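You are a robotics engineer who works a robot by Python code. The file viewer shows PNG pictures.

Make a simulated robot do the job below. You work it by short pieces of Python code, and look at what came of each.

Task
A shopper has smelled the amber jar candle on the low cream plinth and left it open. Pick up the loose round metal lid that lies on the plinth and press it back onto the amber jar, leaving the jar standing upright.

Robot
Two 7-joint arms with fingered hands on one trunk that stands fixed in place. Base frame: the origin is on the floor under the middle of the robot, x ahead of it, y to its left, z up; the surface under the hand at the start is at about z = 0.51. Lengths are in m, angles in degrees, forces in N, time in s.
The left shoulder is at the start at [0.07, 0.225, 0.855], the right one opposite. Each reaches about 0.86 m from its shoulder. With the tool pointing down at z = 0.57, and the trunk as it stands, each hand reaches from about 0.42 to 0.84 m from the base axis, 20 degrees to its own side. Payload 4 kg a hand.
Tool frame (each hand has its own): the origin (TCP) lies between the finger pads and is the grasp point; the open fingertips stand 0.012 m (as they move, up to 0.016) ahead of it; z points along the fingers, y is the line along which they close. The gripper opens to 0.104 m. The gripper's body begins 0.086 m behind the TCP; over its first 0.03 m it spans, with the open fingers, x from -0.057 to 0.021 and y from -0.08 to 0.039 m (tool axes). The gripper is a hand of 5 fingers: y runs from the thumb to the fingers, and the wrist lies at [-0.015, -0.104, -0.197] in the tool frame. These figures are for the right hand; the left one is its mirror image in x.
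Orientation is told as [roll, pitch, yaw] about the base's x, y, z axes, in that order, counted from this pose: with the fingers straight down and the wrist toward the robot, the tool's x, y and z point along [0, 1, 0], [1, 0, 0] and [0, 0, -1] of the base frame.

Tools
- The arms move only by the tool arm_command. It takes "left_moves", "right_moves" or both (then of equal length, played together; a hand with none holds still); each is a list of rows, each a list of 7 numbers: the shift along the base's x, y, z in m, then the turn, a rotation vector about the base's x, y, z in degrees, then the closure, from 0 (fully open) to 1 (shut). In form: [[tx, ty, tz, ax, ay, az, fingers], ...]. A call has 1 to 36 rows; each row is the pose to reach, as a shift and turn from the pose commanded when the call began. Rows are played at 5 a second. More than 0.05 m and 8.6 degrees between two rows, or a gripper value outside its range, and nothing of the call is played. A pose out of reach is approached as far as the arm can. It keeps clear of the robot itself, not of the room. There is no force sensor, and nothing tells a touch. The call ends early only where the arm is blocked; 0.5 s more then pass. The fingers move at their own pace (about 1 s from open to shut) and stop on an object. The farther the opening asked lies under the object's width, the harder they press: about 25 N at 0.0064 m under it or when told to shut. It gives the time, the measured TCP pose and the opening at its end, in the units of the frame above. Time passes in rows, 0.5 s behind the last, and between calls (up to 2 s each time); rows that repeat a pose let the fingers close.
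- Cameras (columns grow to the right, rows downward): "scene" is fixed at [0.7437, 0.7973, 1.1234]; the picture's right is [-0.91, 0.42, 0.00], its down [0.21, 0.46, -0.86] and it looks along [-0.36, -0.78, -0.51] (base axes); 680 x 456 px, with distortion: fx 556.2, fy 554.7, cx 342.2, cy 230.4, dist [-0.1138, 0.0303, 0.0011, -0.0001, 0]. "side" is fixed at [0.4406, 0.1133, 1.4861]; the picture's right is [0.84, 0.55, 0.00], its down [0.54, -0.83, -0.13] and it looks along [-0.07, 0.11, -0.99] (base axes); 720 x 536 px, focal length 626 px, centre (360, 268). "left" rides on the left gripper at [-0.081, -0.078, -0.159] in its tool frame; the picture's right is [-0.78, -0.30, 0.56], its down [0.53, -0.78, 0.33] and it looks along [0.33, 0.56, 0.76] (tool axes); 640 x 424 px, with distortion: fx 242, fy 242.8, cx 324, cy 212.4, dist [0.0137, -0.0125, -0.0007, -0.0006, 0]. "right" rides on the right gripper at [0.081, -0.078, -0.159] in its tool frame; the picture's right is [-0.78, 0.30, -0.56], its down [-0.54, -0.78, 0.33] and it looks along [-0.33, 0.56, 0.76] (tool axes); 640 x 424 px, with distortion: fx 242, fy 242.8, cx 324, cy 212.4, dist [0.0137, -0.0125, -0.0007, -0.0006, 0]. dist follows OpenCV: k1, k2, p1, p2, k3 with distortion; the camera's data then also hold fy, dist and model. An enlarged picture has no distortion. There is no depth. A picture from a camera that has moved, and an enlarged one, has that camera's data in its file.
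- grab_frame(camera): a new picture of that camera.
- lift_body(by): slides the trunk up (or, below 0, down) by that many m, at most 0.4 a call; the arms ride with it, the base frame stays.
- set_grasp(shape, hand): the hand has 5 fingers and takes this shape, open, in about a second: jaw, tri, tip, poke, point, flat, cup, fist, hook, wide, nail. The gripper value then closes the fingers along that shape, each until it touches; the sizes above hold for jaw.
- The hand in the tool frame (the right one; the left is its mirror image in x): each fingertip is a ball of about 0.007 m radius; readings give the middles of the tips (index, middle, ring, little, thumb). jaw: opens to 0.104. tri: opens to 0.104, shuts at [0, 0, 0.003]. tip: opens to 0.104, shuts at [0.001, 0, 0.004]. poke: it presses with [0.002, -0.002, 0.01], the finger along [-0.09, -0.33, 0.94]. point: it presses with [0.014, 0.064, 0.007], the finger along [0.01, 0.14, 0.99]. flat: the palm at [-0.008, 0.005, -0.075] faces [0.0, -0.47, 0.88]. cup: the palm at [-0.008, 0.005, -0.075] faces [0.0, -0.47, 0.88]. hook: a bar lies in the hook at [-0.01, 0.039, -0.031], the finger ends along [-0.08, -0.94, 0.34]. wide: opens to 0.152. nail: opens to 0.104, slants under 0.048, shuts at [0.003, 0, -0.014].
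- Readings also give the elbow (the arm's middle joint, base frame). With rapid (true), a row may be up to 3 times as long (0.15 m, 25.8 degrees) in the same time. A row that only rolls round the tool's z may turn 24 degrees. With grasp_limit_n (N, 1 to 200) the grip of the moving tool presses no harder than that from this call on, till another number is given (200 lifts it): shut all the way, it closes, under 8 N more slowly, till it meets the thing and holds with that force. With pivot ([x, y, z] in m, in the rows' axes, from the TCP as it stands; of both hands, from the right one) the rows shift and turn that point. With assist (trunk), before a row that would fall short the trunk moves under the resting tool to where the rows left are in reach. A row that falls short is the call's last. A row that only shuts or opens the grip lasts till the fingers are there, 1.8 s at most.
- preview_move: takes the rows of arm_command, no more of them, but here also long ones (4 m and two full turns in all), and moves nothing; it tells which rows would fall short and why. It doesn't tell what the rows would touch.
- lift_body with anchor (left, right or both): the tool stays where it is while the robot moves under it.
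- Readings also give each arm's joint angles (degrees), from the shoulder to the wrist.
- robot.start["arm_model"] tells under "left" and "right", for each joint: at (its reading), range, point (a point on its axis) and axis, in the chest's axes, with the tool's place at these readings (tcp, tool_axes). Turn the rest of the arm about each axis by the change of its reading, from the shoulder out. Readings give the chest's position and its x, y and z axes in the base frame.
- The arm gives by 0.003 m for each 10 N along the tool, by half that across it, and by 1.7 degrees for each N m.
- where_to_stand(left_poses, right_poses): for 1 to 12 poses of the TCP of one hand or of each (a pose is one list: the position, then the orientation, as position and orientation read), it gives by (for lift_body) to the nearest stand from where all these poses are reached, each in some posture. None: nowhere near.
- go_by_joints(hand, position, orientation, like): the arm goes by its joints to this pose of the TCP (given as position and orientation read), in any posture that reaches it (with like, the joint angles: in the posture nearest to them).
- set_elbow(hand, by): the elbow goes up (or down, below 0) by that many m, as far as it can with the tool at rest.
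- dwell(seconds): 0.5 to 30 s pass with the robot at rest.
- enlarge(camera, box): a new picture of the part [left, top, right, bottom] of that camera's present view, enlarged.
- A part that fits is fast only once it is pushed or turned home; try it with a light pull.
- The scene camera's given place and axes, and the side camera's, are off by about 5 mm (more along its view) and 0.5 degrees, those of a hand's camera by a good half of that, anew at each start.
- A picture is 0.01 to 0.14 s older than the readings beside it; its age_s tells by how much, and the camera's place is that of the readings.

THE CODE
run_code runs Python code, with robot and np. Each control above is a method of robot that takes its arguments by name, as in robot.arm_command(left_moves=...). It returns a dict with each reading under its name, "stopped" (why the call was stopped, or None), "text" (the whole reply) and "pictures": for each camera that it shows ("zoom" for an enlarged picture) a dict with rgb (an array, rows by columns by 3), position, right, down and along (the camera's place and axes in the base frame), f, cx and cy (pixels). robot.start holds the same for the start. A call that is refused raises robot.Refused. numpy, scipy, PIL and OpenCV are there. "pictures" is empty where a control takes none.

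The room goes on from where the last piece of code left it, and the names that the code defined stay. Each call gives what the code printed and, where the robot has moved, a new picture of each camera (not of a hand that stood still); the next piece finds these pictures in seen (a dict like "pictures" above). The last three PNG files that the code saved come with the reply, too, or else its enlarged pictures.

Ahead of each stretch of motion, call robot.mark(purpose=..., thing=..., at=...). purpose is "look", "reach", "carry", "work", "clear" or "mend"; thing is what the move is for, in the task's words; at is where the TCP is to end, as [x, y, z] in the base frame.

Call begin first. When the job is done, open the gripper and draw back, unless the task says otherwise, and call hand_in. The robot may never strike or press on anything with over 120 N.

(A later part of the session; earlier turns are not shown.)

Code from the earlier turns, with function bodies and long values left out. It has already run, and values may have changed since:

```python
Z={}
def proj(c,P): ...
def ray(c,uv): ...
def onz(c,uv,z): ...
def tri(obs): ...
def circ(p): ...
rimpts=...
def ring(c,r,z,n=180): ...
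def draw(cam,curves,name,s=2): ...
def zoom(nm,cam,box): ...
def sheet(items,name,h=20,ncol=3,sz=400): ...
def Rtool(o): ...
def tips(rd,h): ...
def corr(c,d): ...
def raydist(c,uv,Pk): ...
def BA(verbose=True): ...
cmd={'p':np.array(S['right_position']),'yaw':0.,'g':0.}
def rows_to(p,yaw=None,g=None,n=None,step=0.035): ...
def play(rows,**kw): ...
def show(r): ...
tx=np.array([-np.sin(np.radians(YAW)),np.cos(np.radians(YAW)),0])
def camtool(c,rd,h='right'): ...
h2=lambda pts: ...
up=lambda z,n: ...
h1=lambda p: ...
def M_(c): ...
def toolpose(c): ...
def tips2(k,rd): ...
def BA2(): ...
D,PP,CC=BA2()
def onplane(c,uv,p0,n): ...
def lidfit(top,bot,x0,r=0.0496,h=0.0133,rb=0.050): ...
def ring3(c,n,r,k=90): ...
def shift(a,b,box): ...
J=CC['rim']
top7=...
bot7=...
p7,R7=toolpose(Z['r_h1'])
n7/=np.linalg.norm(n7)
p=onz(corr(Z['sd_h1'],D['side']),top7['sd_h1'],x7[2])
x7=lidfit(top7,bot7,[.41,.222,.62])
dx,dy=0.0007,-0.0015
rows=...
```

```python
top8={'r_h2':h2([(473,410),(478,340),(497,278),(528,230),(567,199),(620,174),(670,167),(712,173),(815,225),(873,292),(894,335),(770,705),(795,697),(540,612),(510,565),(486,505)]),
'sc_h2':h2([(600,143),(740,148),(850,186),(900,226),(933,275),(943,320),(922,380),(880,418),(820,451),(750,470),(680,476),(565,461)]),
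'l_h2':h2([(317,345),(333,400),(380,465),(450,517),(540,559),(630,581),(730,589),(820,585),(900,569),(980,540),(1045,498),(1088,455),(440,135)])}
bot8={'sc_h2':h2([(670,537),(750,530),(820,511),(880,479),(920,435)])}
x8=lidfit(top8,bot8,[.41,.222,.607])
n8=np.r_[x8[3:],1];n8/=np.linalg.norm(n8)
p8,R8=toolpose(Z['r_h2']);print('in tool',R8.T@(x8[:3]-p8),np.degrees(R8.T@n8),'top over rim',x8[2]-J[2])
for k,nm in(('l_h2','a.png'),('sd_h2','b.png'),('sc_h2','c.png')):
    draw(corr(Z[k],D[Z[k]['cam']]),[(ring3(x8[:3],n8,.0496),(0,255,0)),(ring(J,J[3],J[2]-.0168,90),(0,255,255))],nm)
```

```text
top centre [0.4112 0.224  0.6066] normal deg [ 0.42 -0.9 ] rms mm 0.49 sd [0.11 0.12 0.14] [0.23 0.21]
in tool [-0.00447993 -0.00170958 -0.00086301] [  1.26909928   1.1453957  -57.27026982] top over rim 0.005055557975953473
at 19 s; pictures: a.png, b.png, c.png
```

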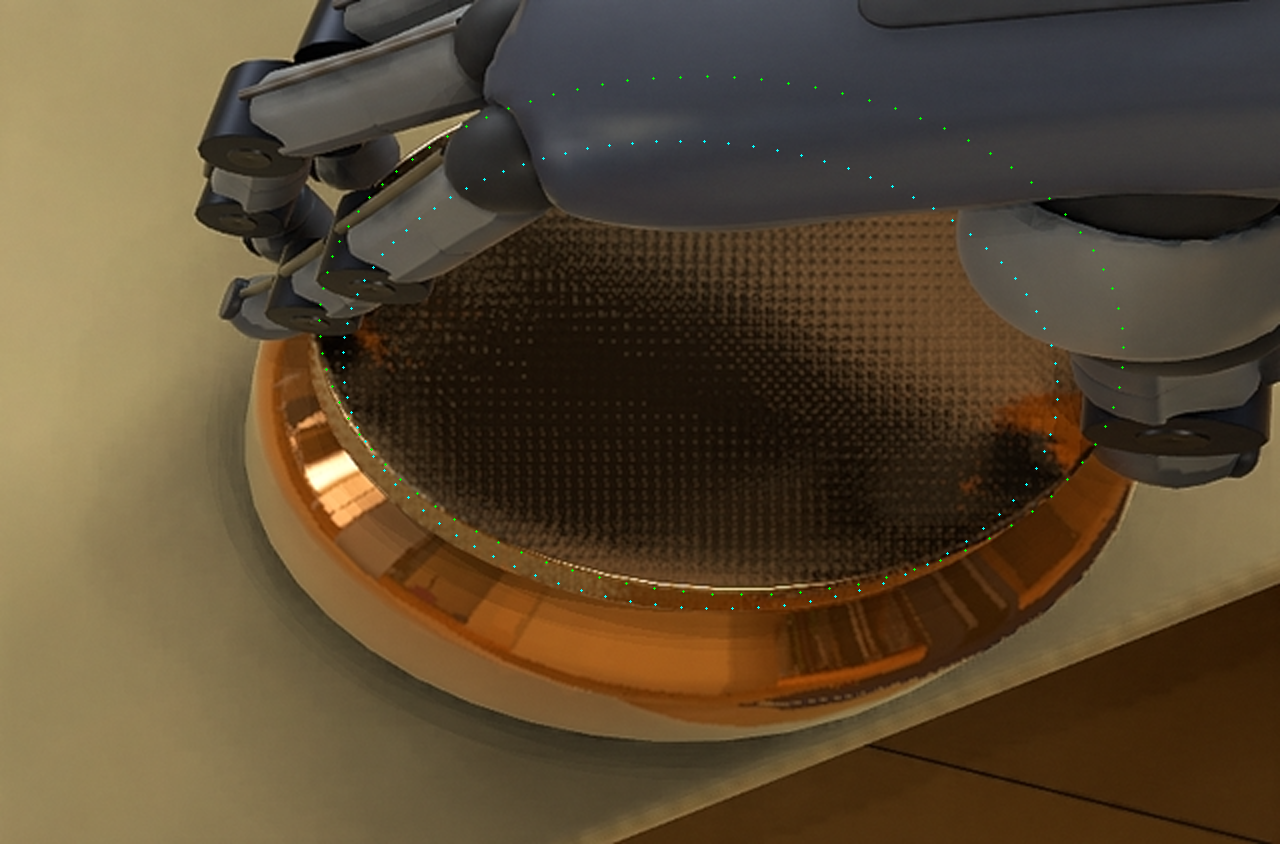

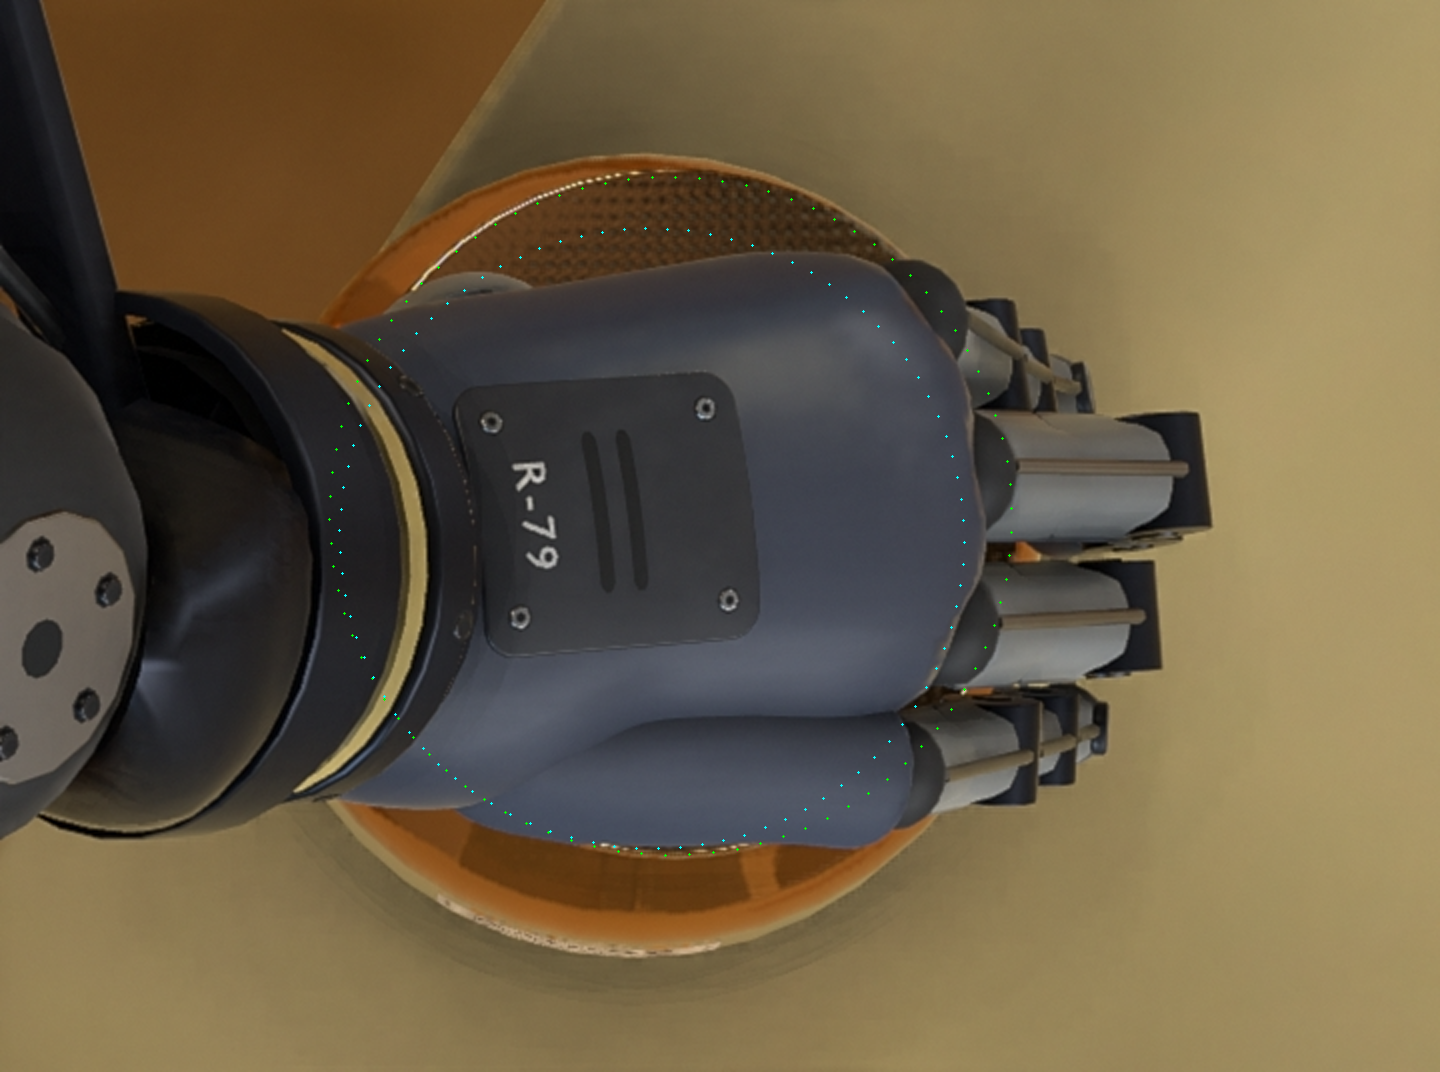

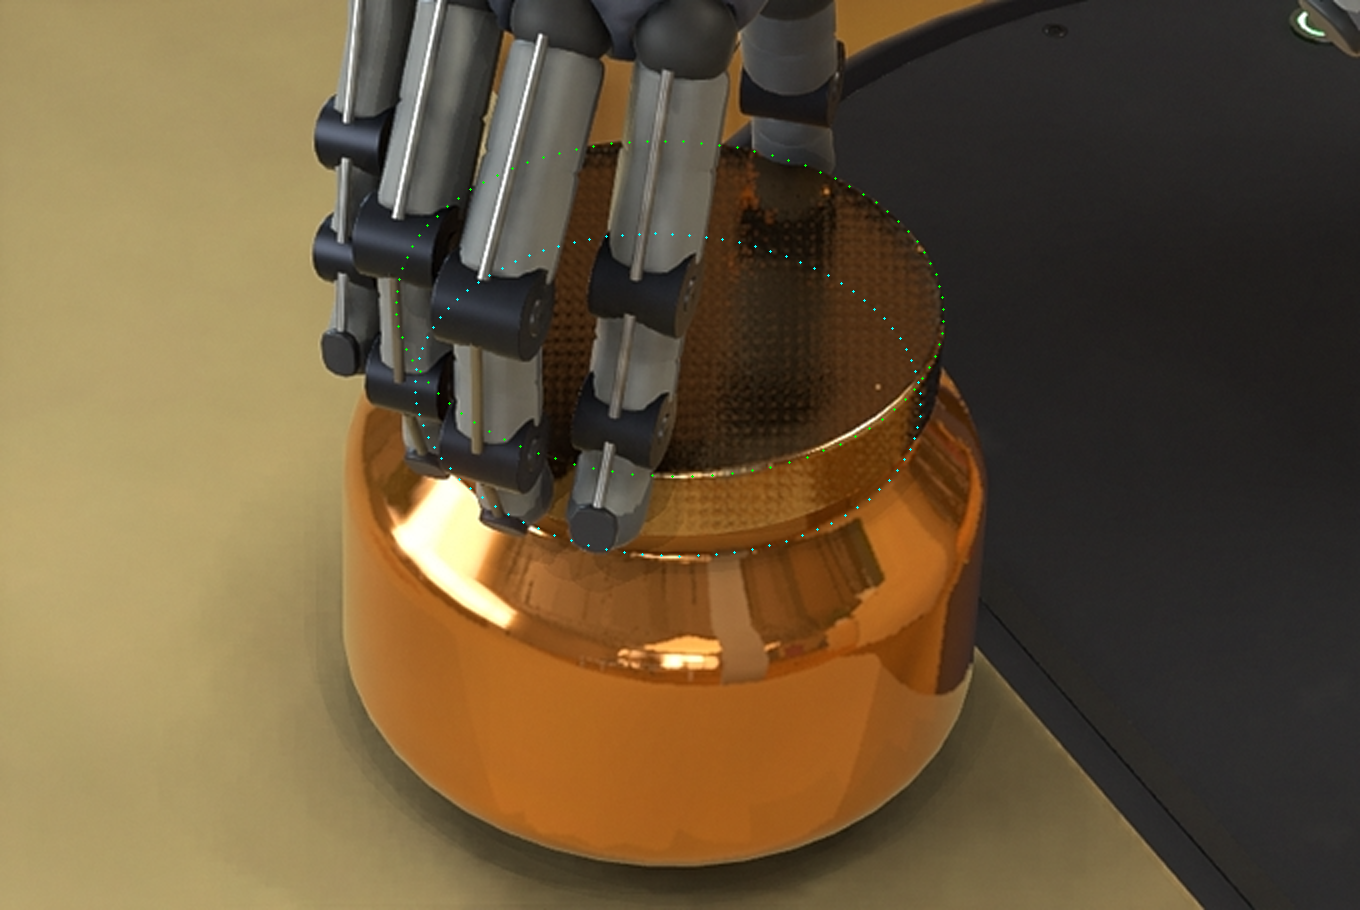

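```python
dx,dy=-0.0012,-0.0019
rows=[[dx*a,dy*a,-z,-0.3*a,0,0,cmd['g']] for a,z in [(.7,.0005),(1,.0015),(1,.003),(1,.0045),(1,.006)]]
robot.mark(purpose='work',thing='round metal lid',at=[float(v) for v in cmd['p']+rows[-1][:3]])
r9=play(rows)
up(zoom('r_h3','right',[215,165,395,365]),'a.png')
up(zoom('sc_h3','scene',[325,265,445,375]),'b.png')
up(zoom('l_h3','left',[505,160,640,280]),'c.png')
zoom('sd_h3','side',[335,220,445,330])
print(toolpose(Z['r_h3'])[0])
```

```text
stopped None t 19.8 cmd [0.4082 0.2238 0.601 ]
right_position [0.4086, 0.2253, 0.6027]
right_orientation [2.3, -1.5, 40.0]
right_grip_width 0.1009
right_fingertips [[0.006, 0.0542, 0.0044], [-0.0115, 0.0544, 0.0041], [-0.0268, 0.0494, 0.0011], [-0.0429, 0.0484, -0.0148], [-0.0005, -0.0593, 0.0015]]
right_joint angles [78.9, -6.3, -90.8, 96.7, 44.8, -73.3, 68.3]
right_elbow [0.389, -0.1691, 0.7919]
chest position [-0.0003, 0.0001, 0.8535]
[0.40907536 0.22613738 0.60373943]
at 20 s; pictures: scene, right, side, a.png, b.png, c.png
```

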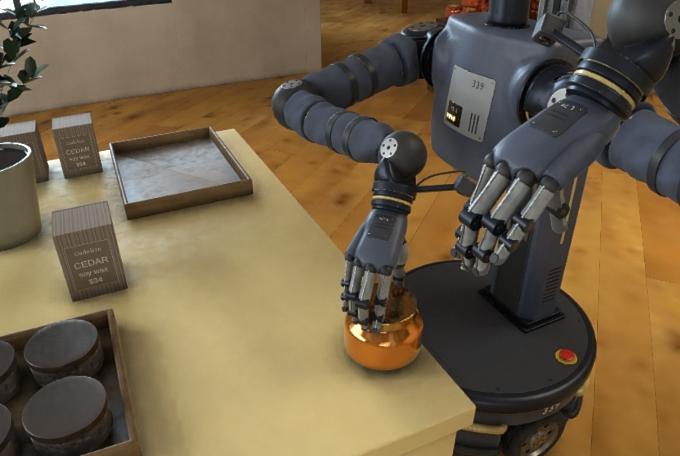

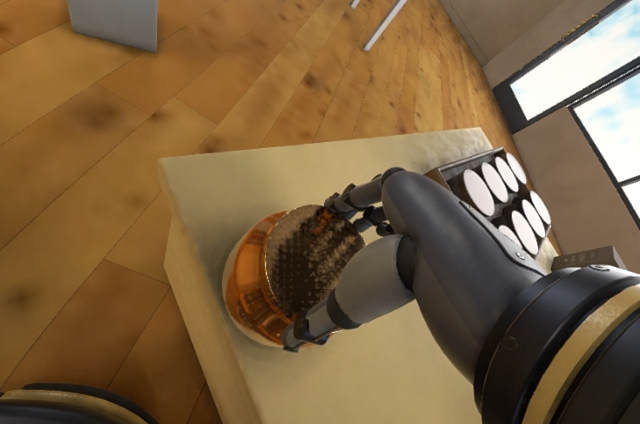

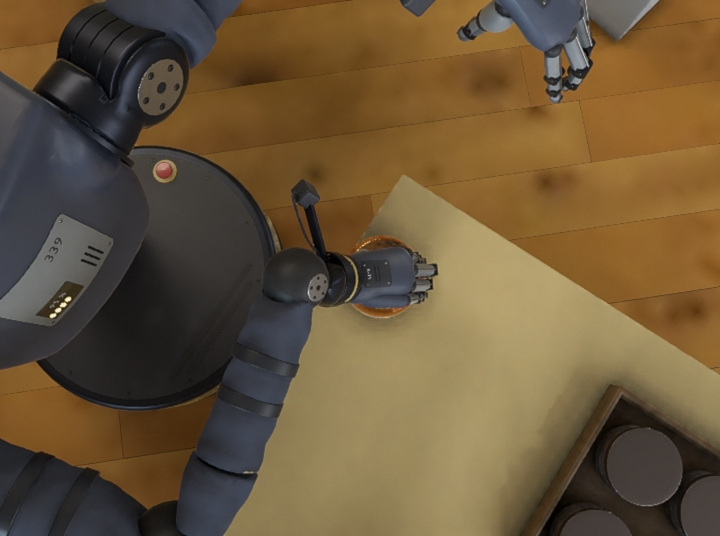

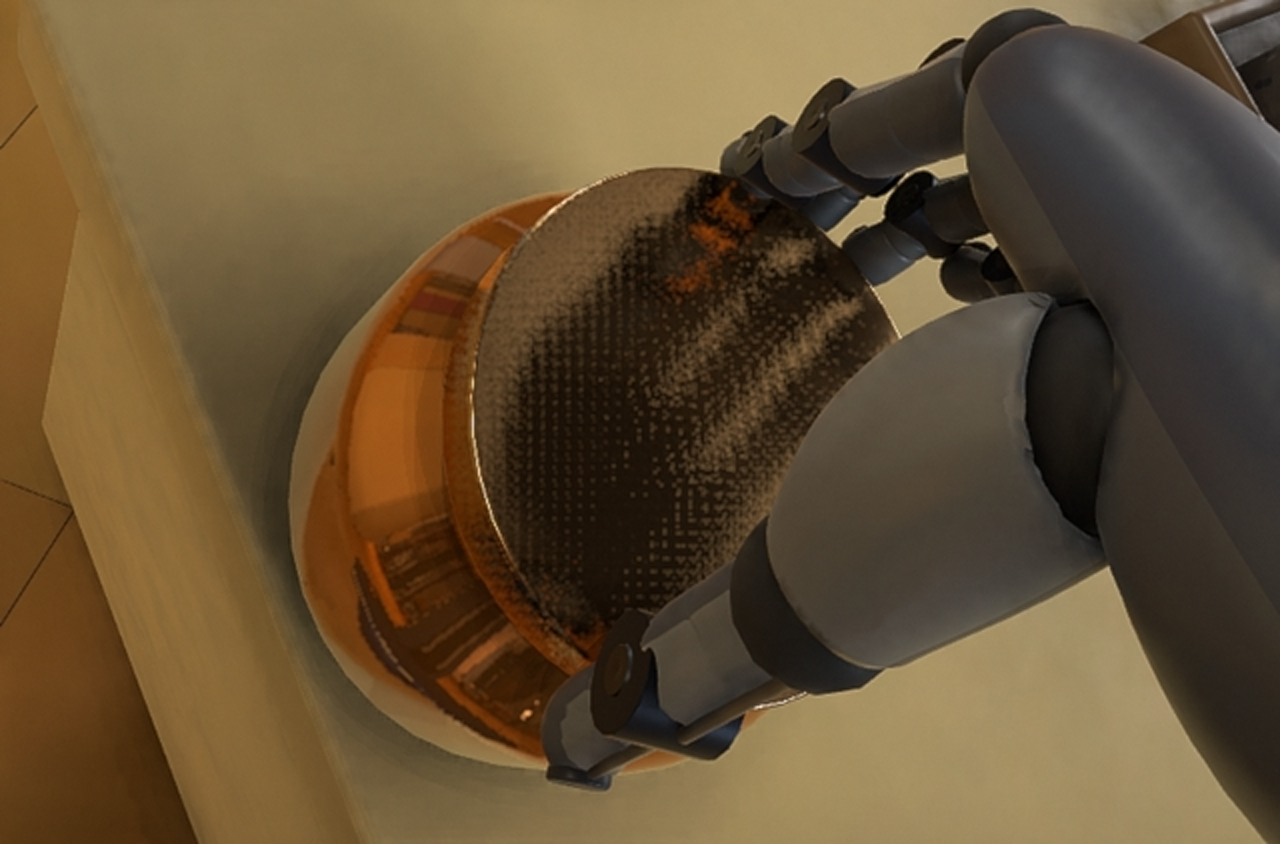

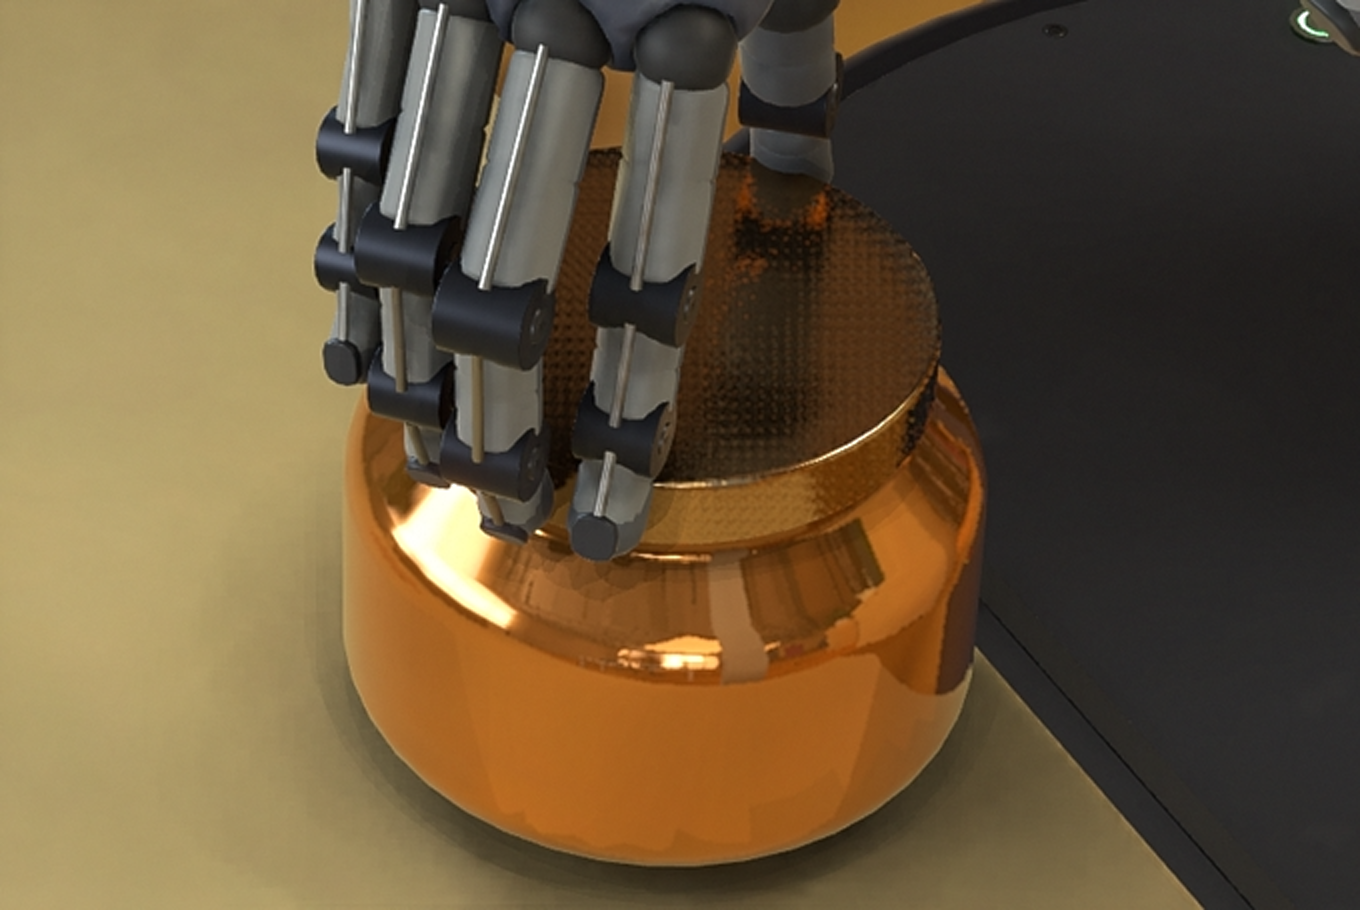

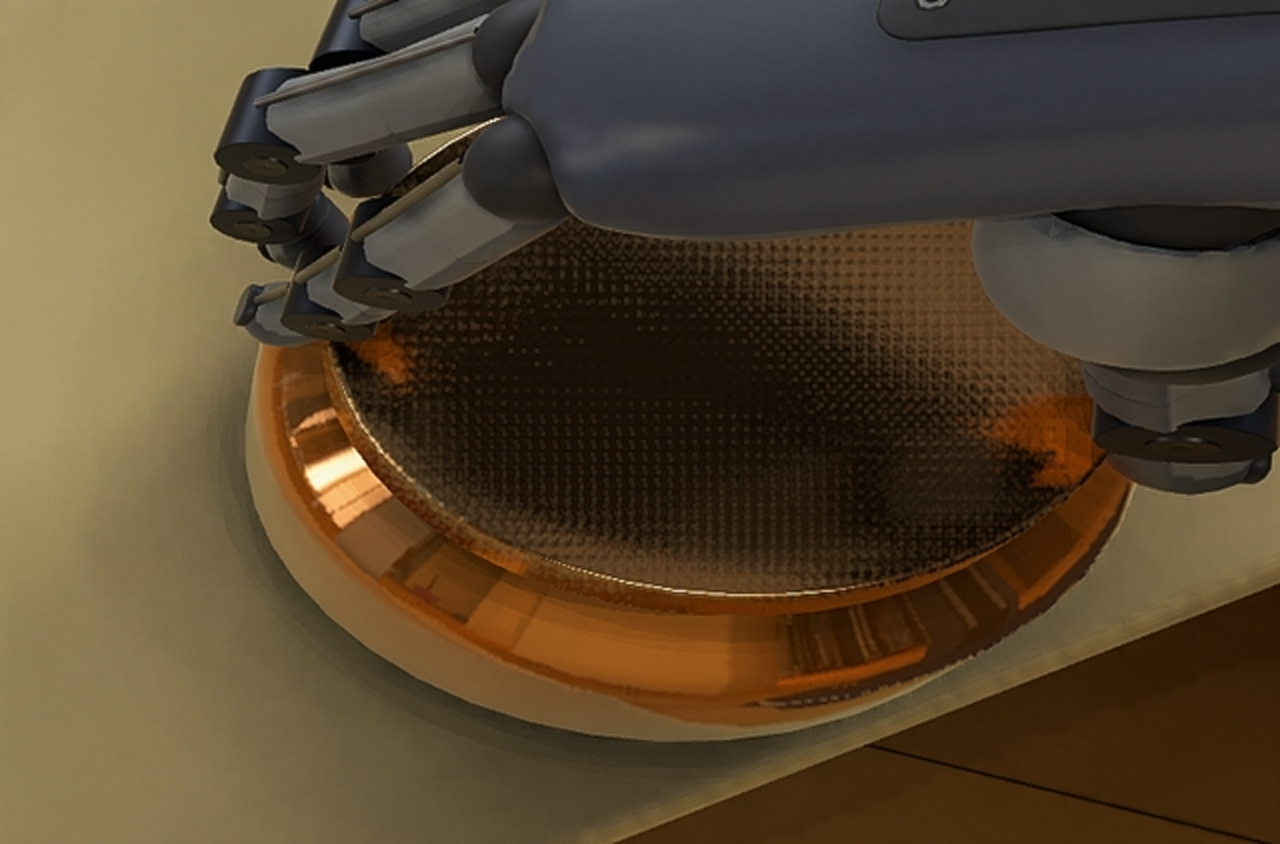

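```python
top9={'r_h3':h2([(472,420),(477,340),(496,278),(526,232),(566,200),(620,175),(670,168),(712,174),(815,223),(875,290),(898,335),(770,706),(800,696),(540,612),(510,565),(485,505)]),
'sc_h3':h2([(600,149),(740,154),(850,195),(900,238),(930,285),(940,330),(920,388),(878,427),(820,459),(750,480),(680,486),(565,470)]),
'l_h3':h2([(330,350),(347,400),(392,465),(460,521),(550,564),(640,587),(740,595),(830,591),(910,577),(990,549),(1060,503),(1104,458),(450,138),(495,119)])}
x9=lidfit(top9,{},[.41,.222,.604]);print('top over rim',x9[2]-J[2],'off axis',x9[:2]-J[:2])
n9=np.r_[x9[3:],1];n9/=np.linalg.norm(n9)
draw(corr(Z['sd_h3'],D['side']),[(ring3(x9[:3],n9,.0496),(0,255,0))],'a.png')
```

```text
top centre [0.4107 0.222  0.6037] normal deg [-0.65  0.33] rms mm 0.35 sd [0.08 0.09 0.1 ] [0.17 0.17]
top over rim 0.002180725107041148 off axis [ 0.00071373 -0.00027112]
at 20 s; pictures: a.png
```

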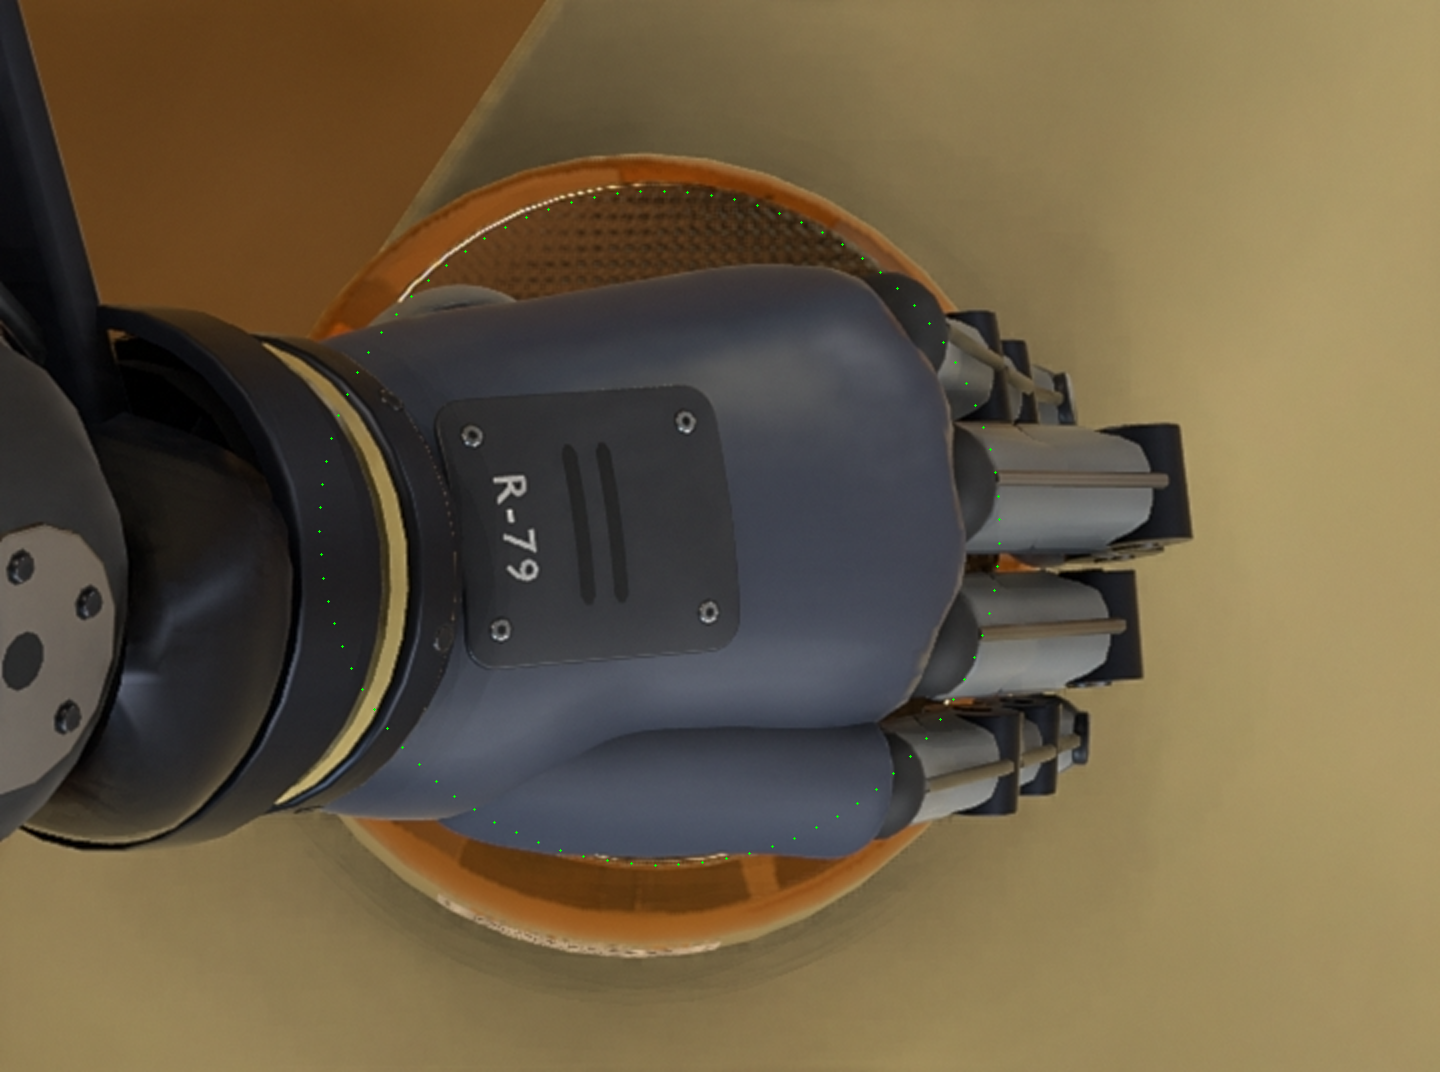

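```python
ctr=np.r_[J[:2],0]+0.001*tx-[0.0005,0.0015,0]
d=ctr-cmd['p']
robot.mark(purpose='work',thing='round metal lid',at=[float(ctr[0]),float(ctr[1]),0.606])
rows=[[0,0,.002,0,0,0,.30],[0,0,.003,0,0,0,.24],[0,0,.012,0,0,0,.24],[d[0]*.3,d[1]*.3,.024,0,0,0,.24],[d[0]*.7,d[1]*.7,.029,0,0,0,.27],
      [d[0],d[1],.029,0,0,0,.5],[d[0],d[1],.028,0,0,0,.75],[d[0],d[1],.026,0,0,0,.95]]
r10=play([[float(v) for v in r] for r in rows],grasp_limit_n=25)
up(zoom('sc_h4','scene',[325,255,445,375]),'a.png')
zoom('r_h4','right',[215,165,395,365]);zoom('l_h4','left',[505,160,640,280])
print(toolpose(Z['r_h4'])[0],tips2('r_h4',r10))
```

```text
stopped None t 22.8 cmd [0.4088 0.2216 0.627 ]
right_position [0.4103, 0.2226, 0.6265]
right_orientation [2.2, -1.4, 40.1]
right_grip_width 0.0255
right_fingertips [[0.0063, 0.0165, 0.0044], [-0.0106, 0.019, 0.004], [-0.0265, 0.019, -0.0004], [-0.043, 0.0202, -0.0121], [0.0006, -0.0232, 0.0024]]
right_joint angles [80.8, -6.0, -88.2, 97.8, 47.2, -75.4, 67.3]
right_elbow [0.392, -0.1721, 0.8022]
chest position [-0.0001, 0.0002, 0.8535]
[0.40967486 0.22169914 0.62551113] [[0.4182132  0.2373285  0.62175352]
 [0.4310107  0.22600564 0.62156198]
 [0.44127757 0.21365857 0.62534498]
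 [0.45289623 0.20129751 0.63642609]
 [0.39152342 0.20733599 0.62258107]]
at 23 s; pictures: scene, right, side, a.png
```

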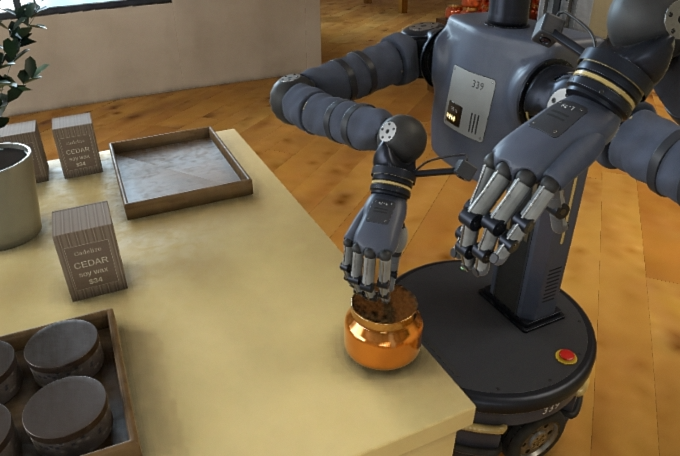

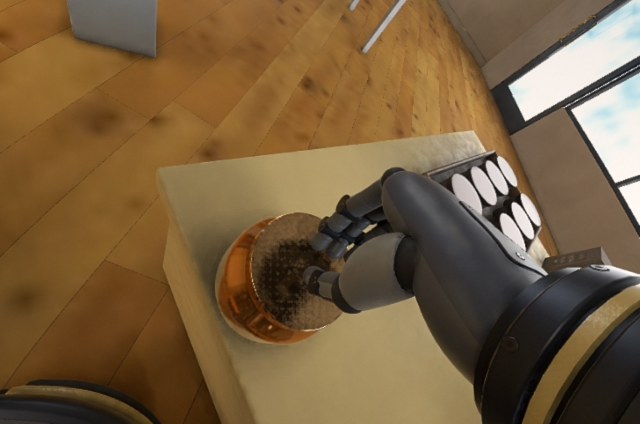

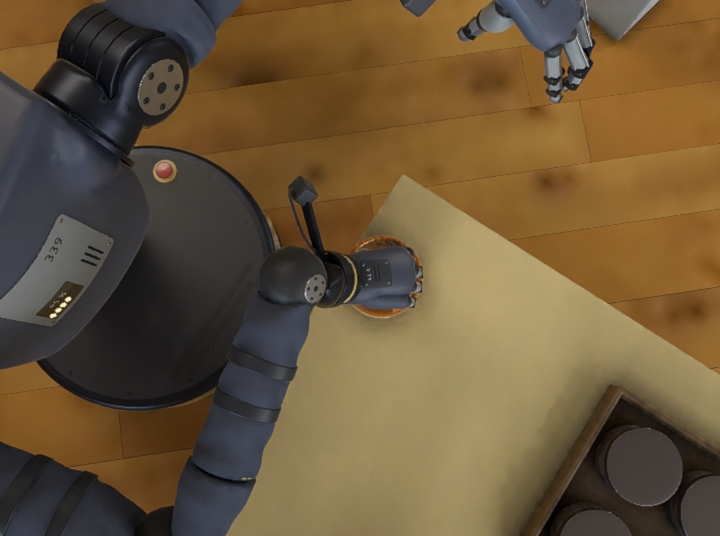

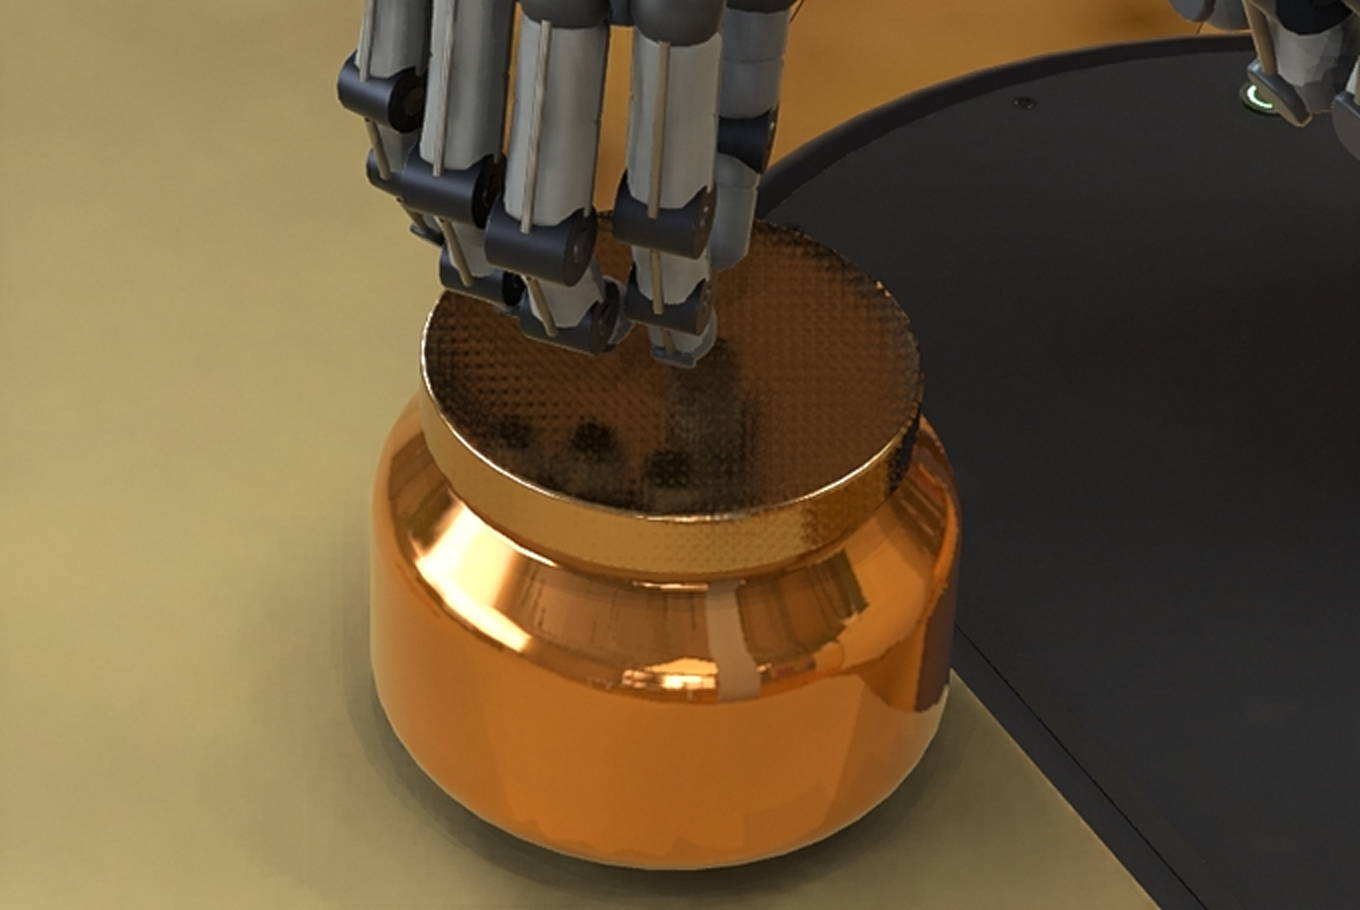

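```python
rows=[[0,0,-z,0,0,0,0.95] for z in (.004,.009,.013,.016,.019,.022,.024)]
robot.mark(purpose='work',thing='round metal lid',at=[float(v) for v in cmd['p']+rows[-1][:3]])
r11=play(rows)
up(zoom('sc_h5','scene',[325,255,445,375]),'a.png')
up(zoom('r_h5','right',[215,165,395,365]),'b.png');up(zoom('l_h5','left',[505,160,640,280]),'c.png')
print(toolpose(Z['r_h5'])[0],tips2('r_h5',r11))
for box in [(380,200,450,260),(300,235,400,275),(205,170,270,250),(400,120,470,190)]: print(shift(Z['sc_h4']['rgb'],Z['sc_h5']['rgb'],box))
```

```text
stopped None t 24.8 cmd [0.4088 0.2216 0.603 ]
right_position [0.4083, 0.2223, 0.6152]
right_orientation [2.6, -1.5, 40.0]
right_grip_width 0.0082
right_fingertips [[0.0055, 0.011, 0.0045], [-0.0117, 0.0111, 0.0041], [-0.0268, 0.0109, 0.0003], [-0.0432, 0.0139, -0.0122], [0.0003, -0.0121, 0.0032]]
right_joint angles [80.0, -5.8, -89.8, 97.4, 46.2, -73.7, 68.0]
right_elbow [0.3909, -0.1728, 0.7953]
chest position [-0.0011, -0.0011, 0.8563]
[0.40890752 0.22253172 0.61566576] [[0.41372994 0.23405295 0.61172807]
 [0.42491384 0.22098337 0.61138668]
 [0.43453258 0.20914553 0.6145228 ]
 [0.44748489 0.1979308  0.62638355]
 [0.39945551 0.21512106 0.61213283]]
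[-0.26  0.8 ]
[ 9.26 -1.84]
[-0.25 -0.01]
[-0.63 -0.26]
at 25 s; pictures: scene, right, side, a.png, b.png, c.png
```

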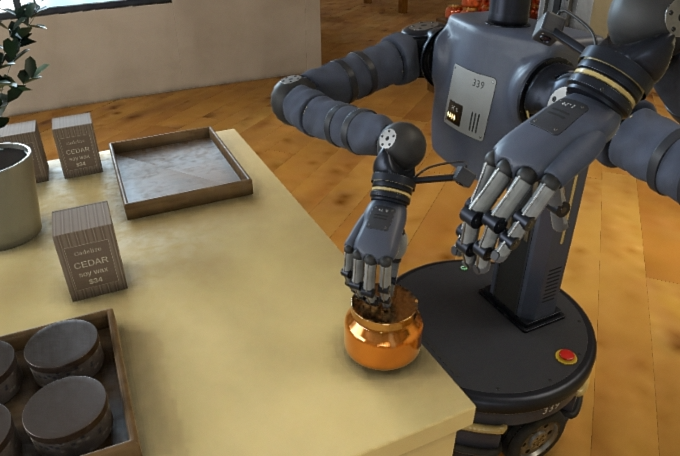

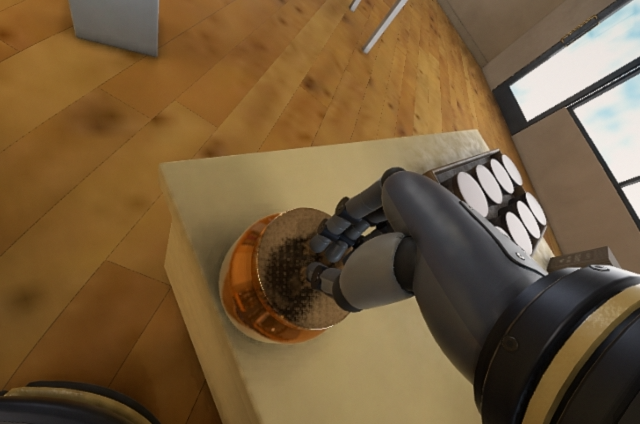

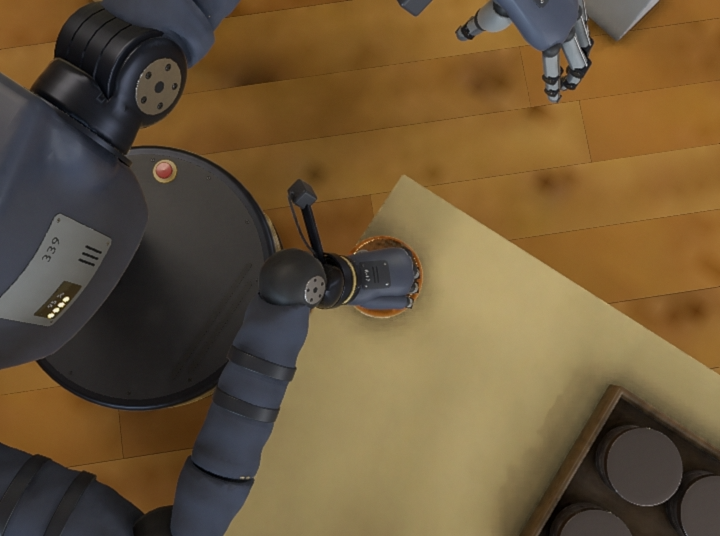

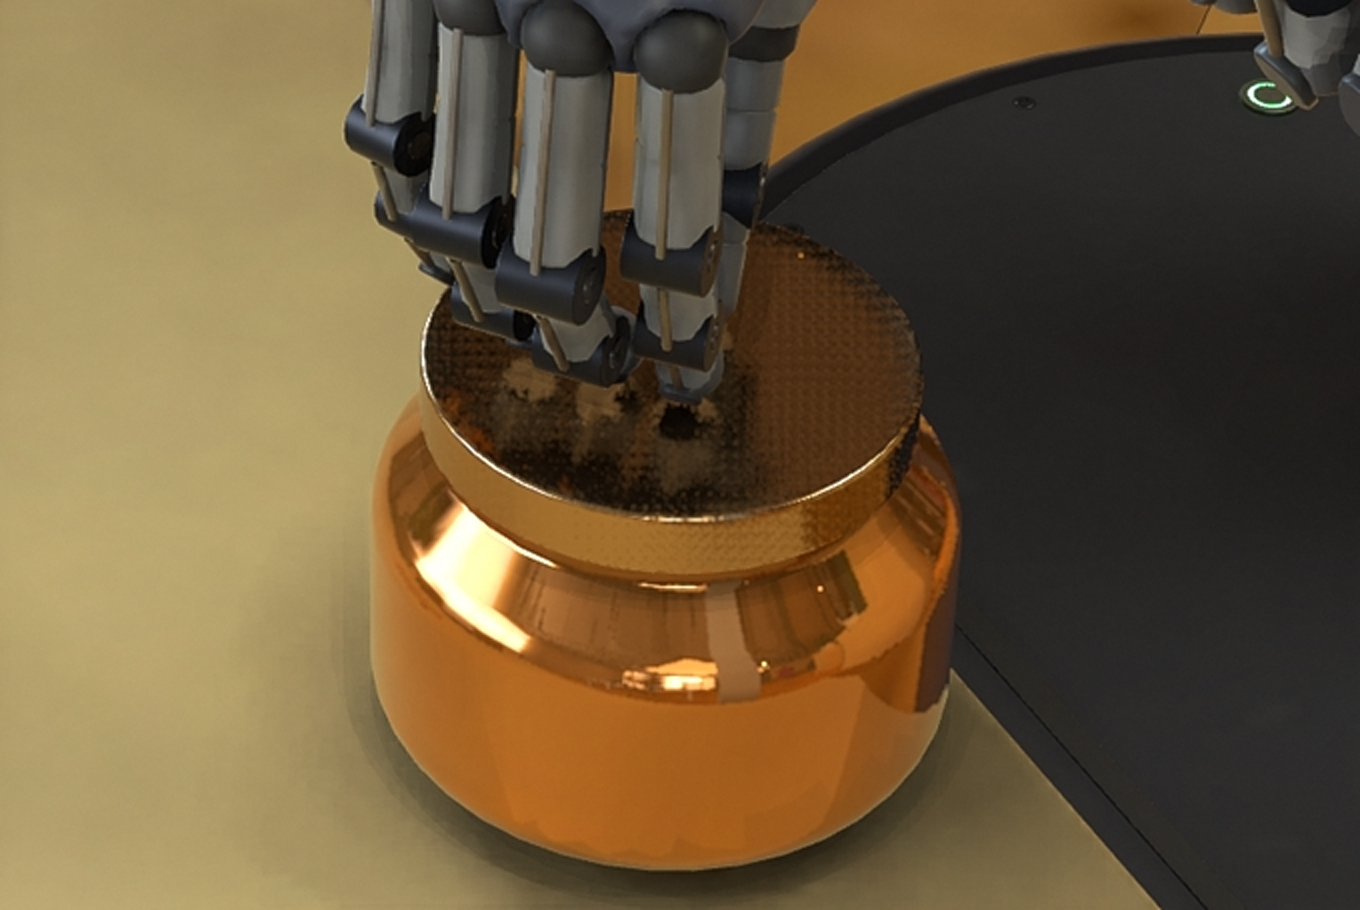

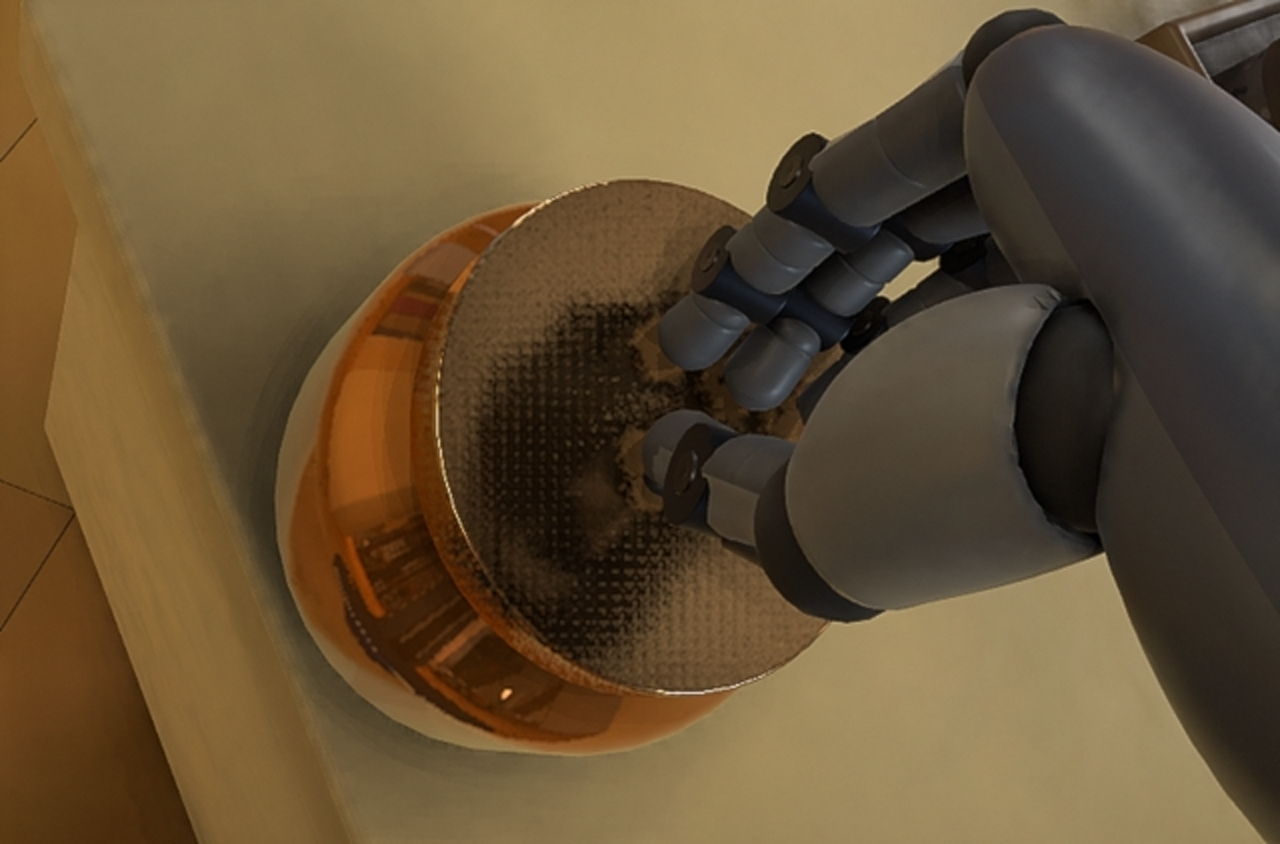

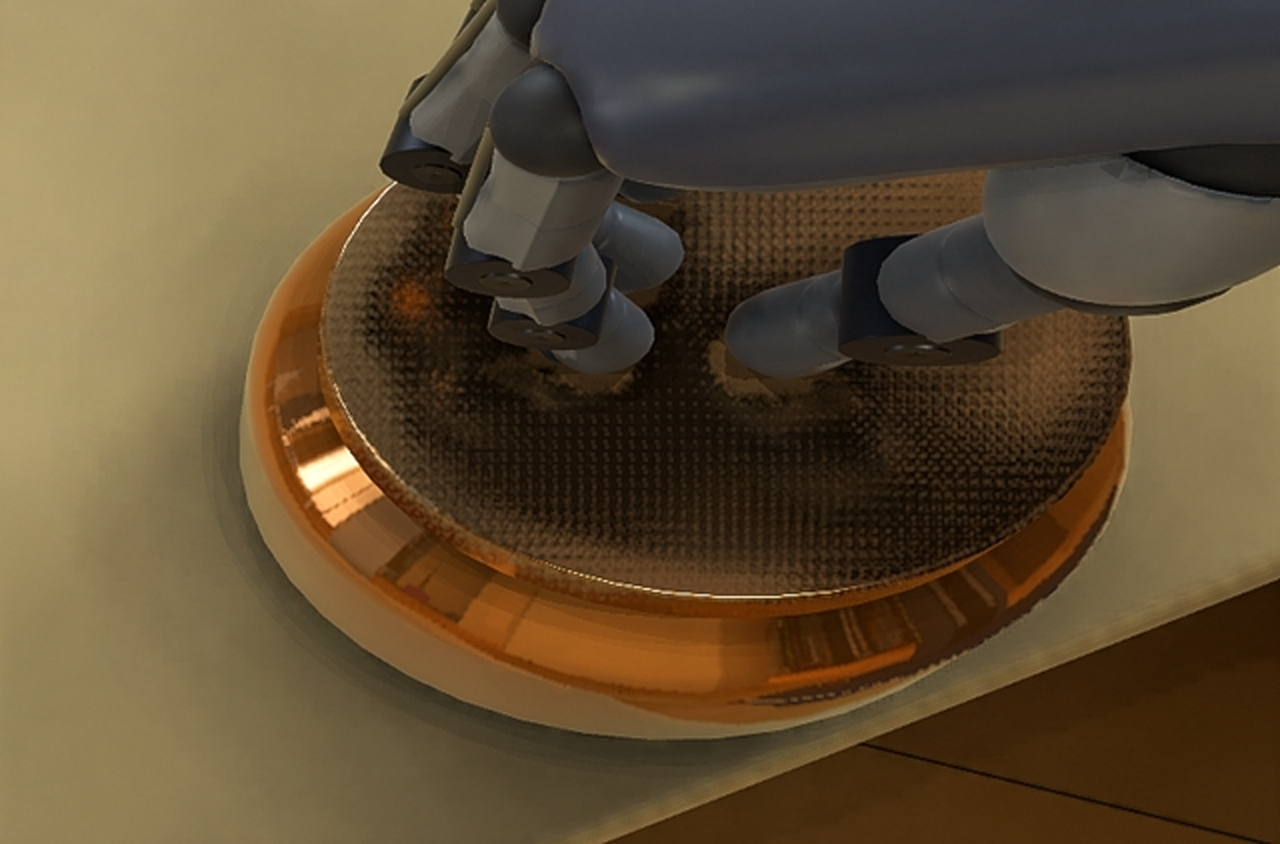

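```python
zoom('sd_h5','side',[335,220,445,330]);up(Z['sd_h5'],'c.png')
top11={'sc_h5':h2([(422,355),(430,318),(615,211),(780,228),(840,256),(890,298),(917,345),(921,385),(905,425),(865,466),(800,500),(740,515),(680,519),(610,513),(540,491),(480,457),(438,410)]),
'l_h5':h2([(323,330),(335,270),(362,220),(392,183),(330,380),(360,435),(410,485),(480,532),(560,568),(650,591),(740,598),(830,593),(910,577),(990,547),(1060,498),(1110,435),(1130,360)]),
'r_h5':h2([(436,420),(441,350),(460,290),(495,240),(540,205),(600,183),(650,181),(700,192),(745,212),(825,627),(790,660),(740,684),(680,693),(620,686),(560,655),(505,605),(465,540),(443,480)])}
x11=lidfit(top11,{},[.41,.222,.604]);print('top over rim',x11[2]-J[2],'off axis',x11[:2]-J[:2])
n11=np.r_[x11[3:],1];n11/=np.linalg.norm(n11)
draw(corr(Z['sc_h5'],D['scene']),[(ring(J,.0498,J[2]+.0022,120),(0,255,0)),(ring(J,.0498,J[2]+.0022-.0133,120),(0,0,255)),(ring(J,J[3],J[2]-.0168,120),(0,255,255))],'a.png')
draw(corr(Z['sd_h5'],D['side']),[(ring(J,.0498,J[2]+.0022,120),(0,255,0))],'b.png')
```

```text
top centre [0.4101 0.2224 0.6035] normal deg [-0.78  0.56] rms mm 0.92 sd [0.19 0.2  0.28] [0.49 0.47]
top over rim 0.001965032849681192 off axis [0.00020592 0.0001001 ]
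at 25 s; pictures: c.png, a.png, b.png
```

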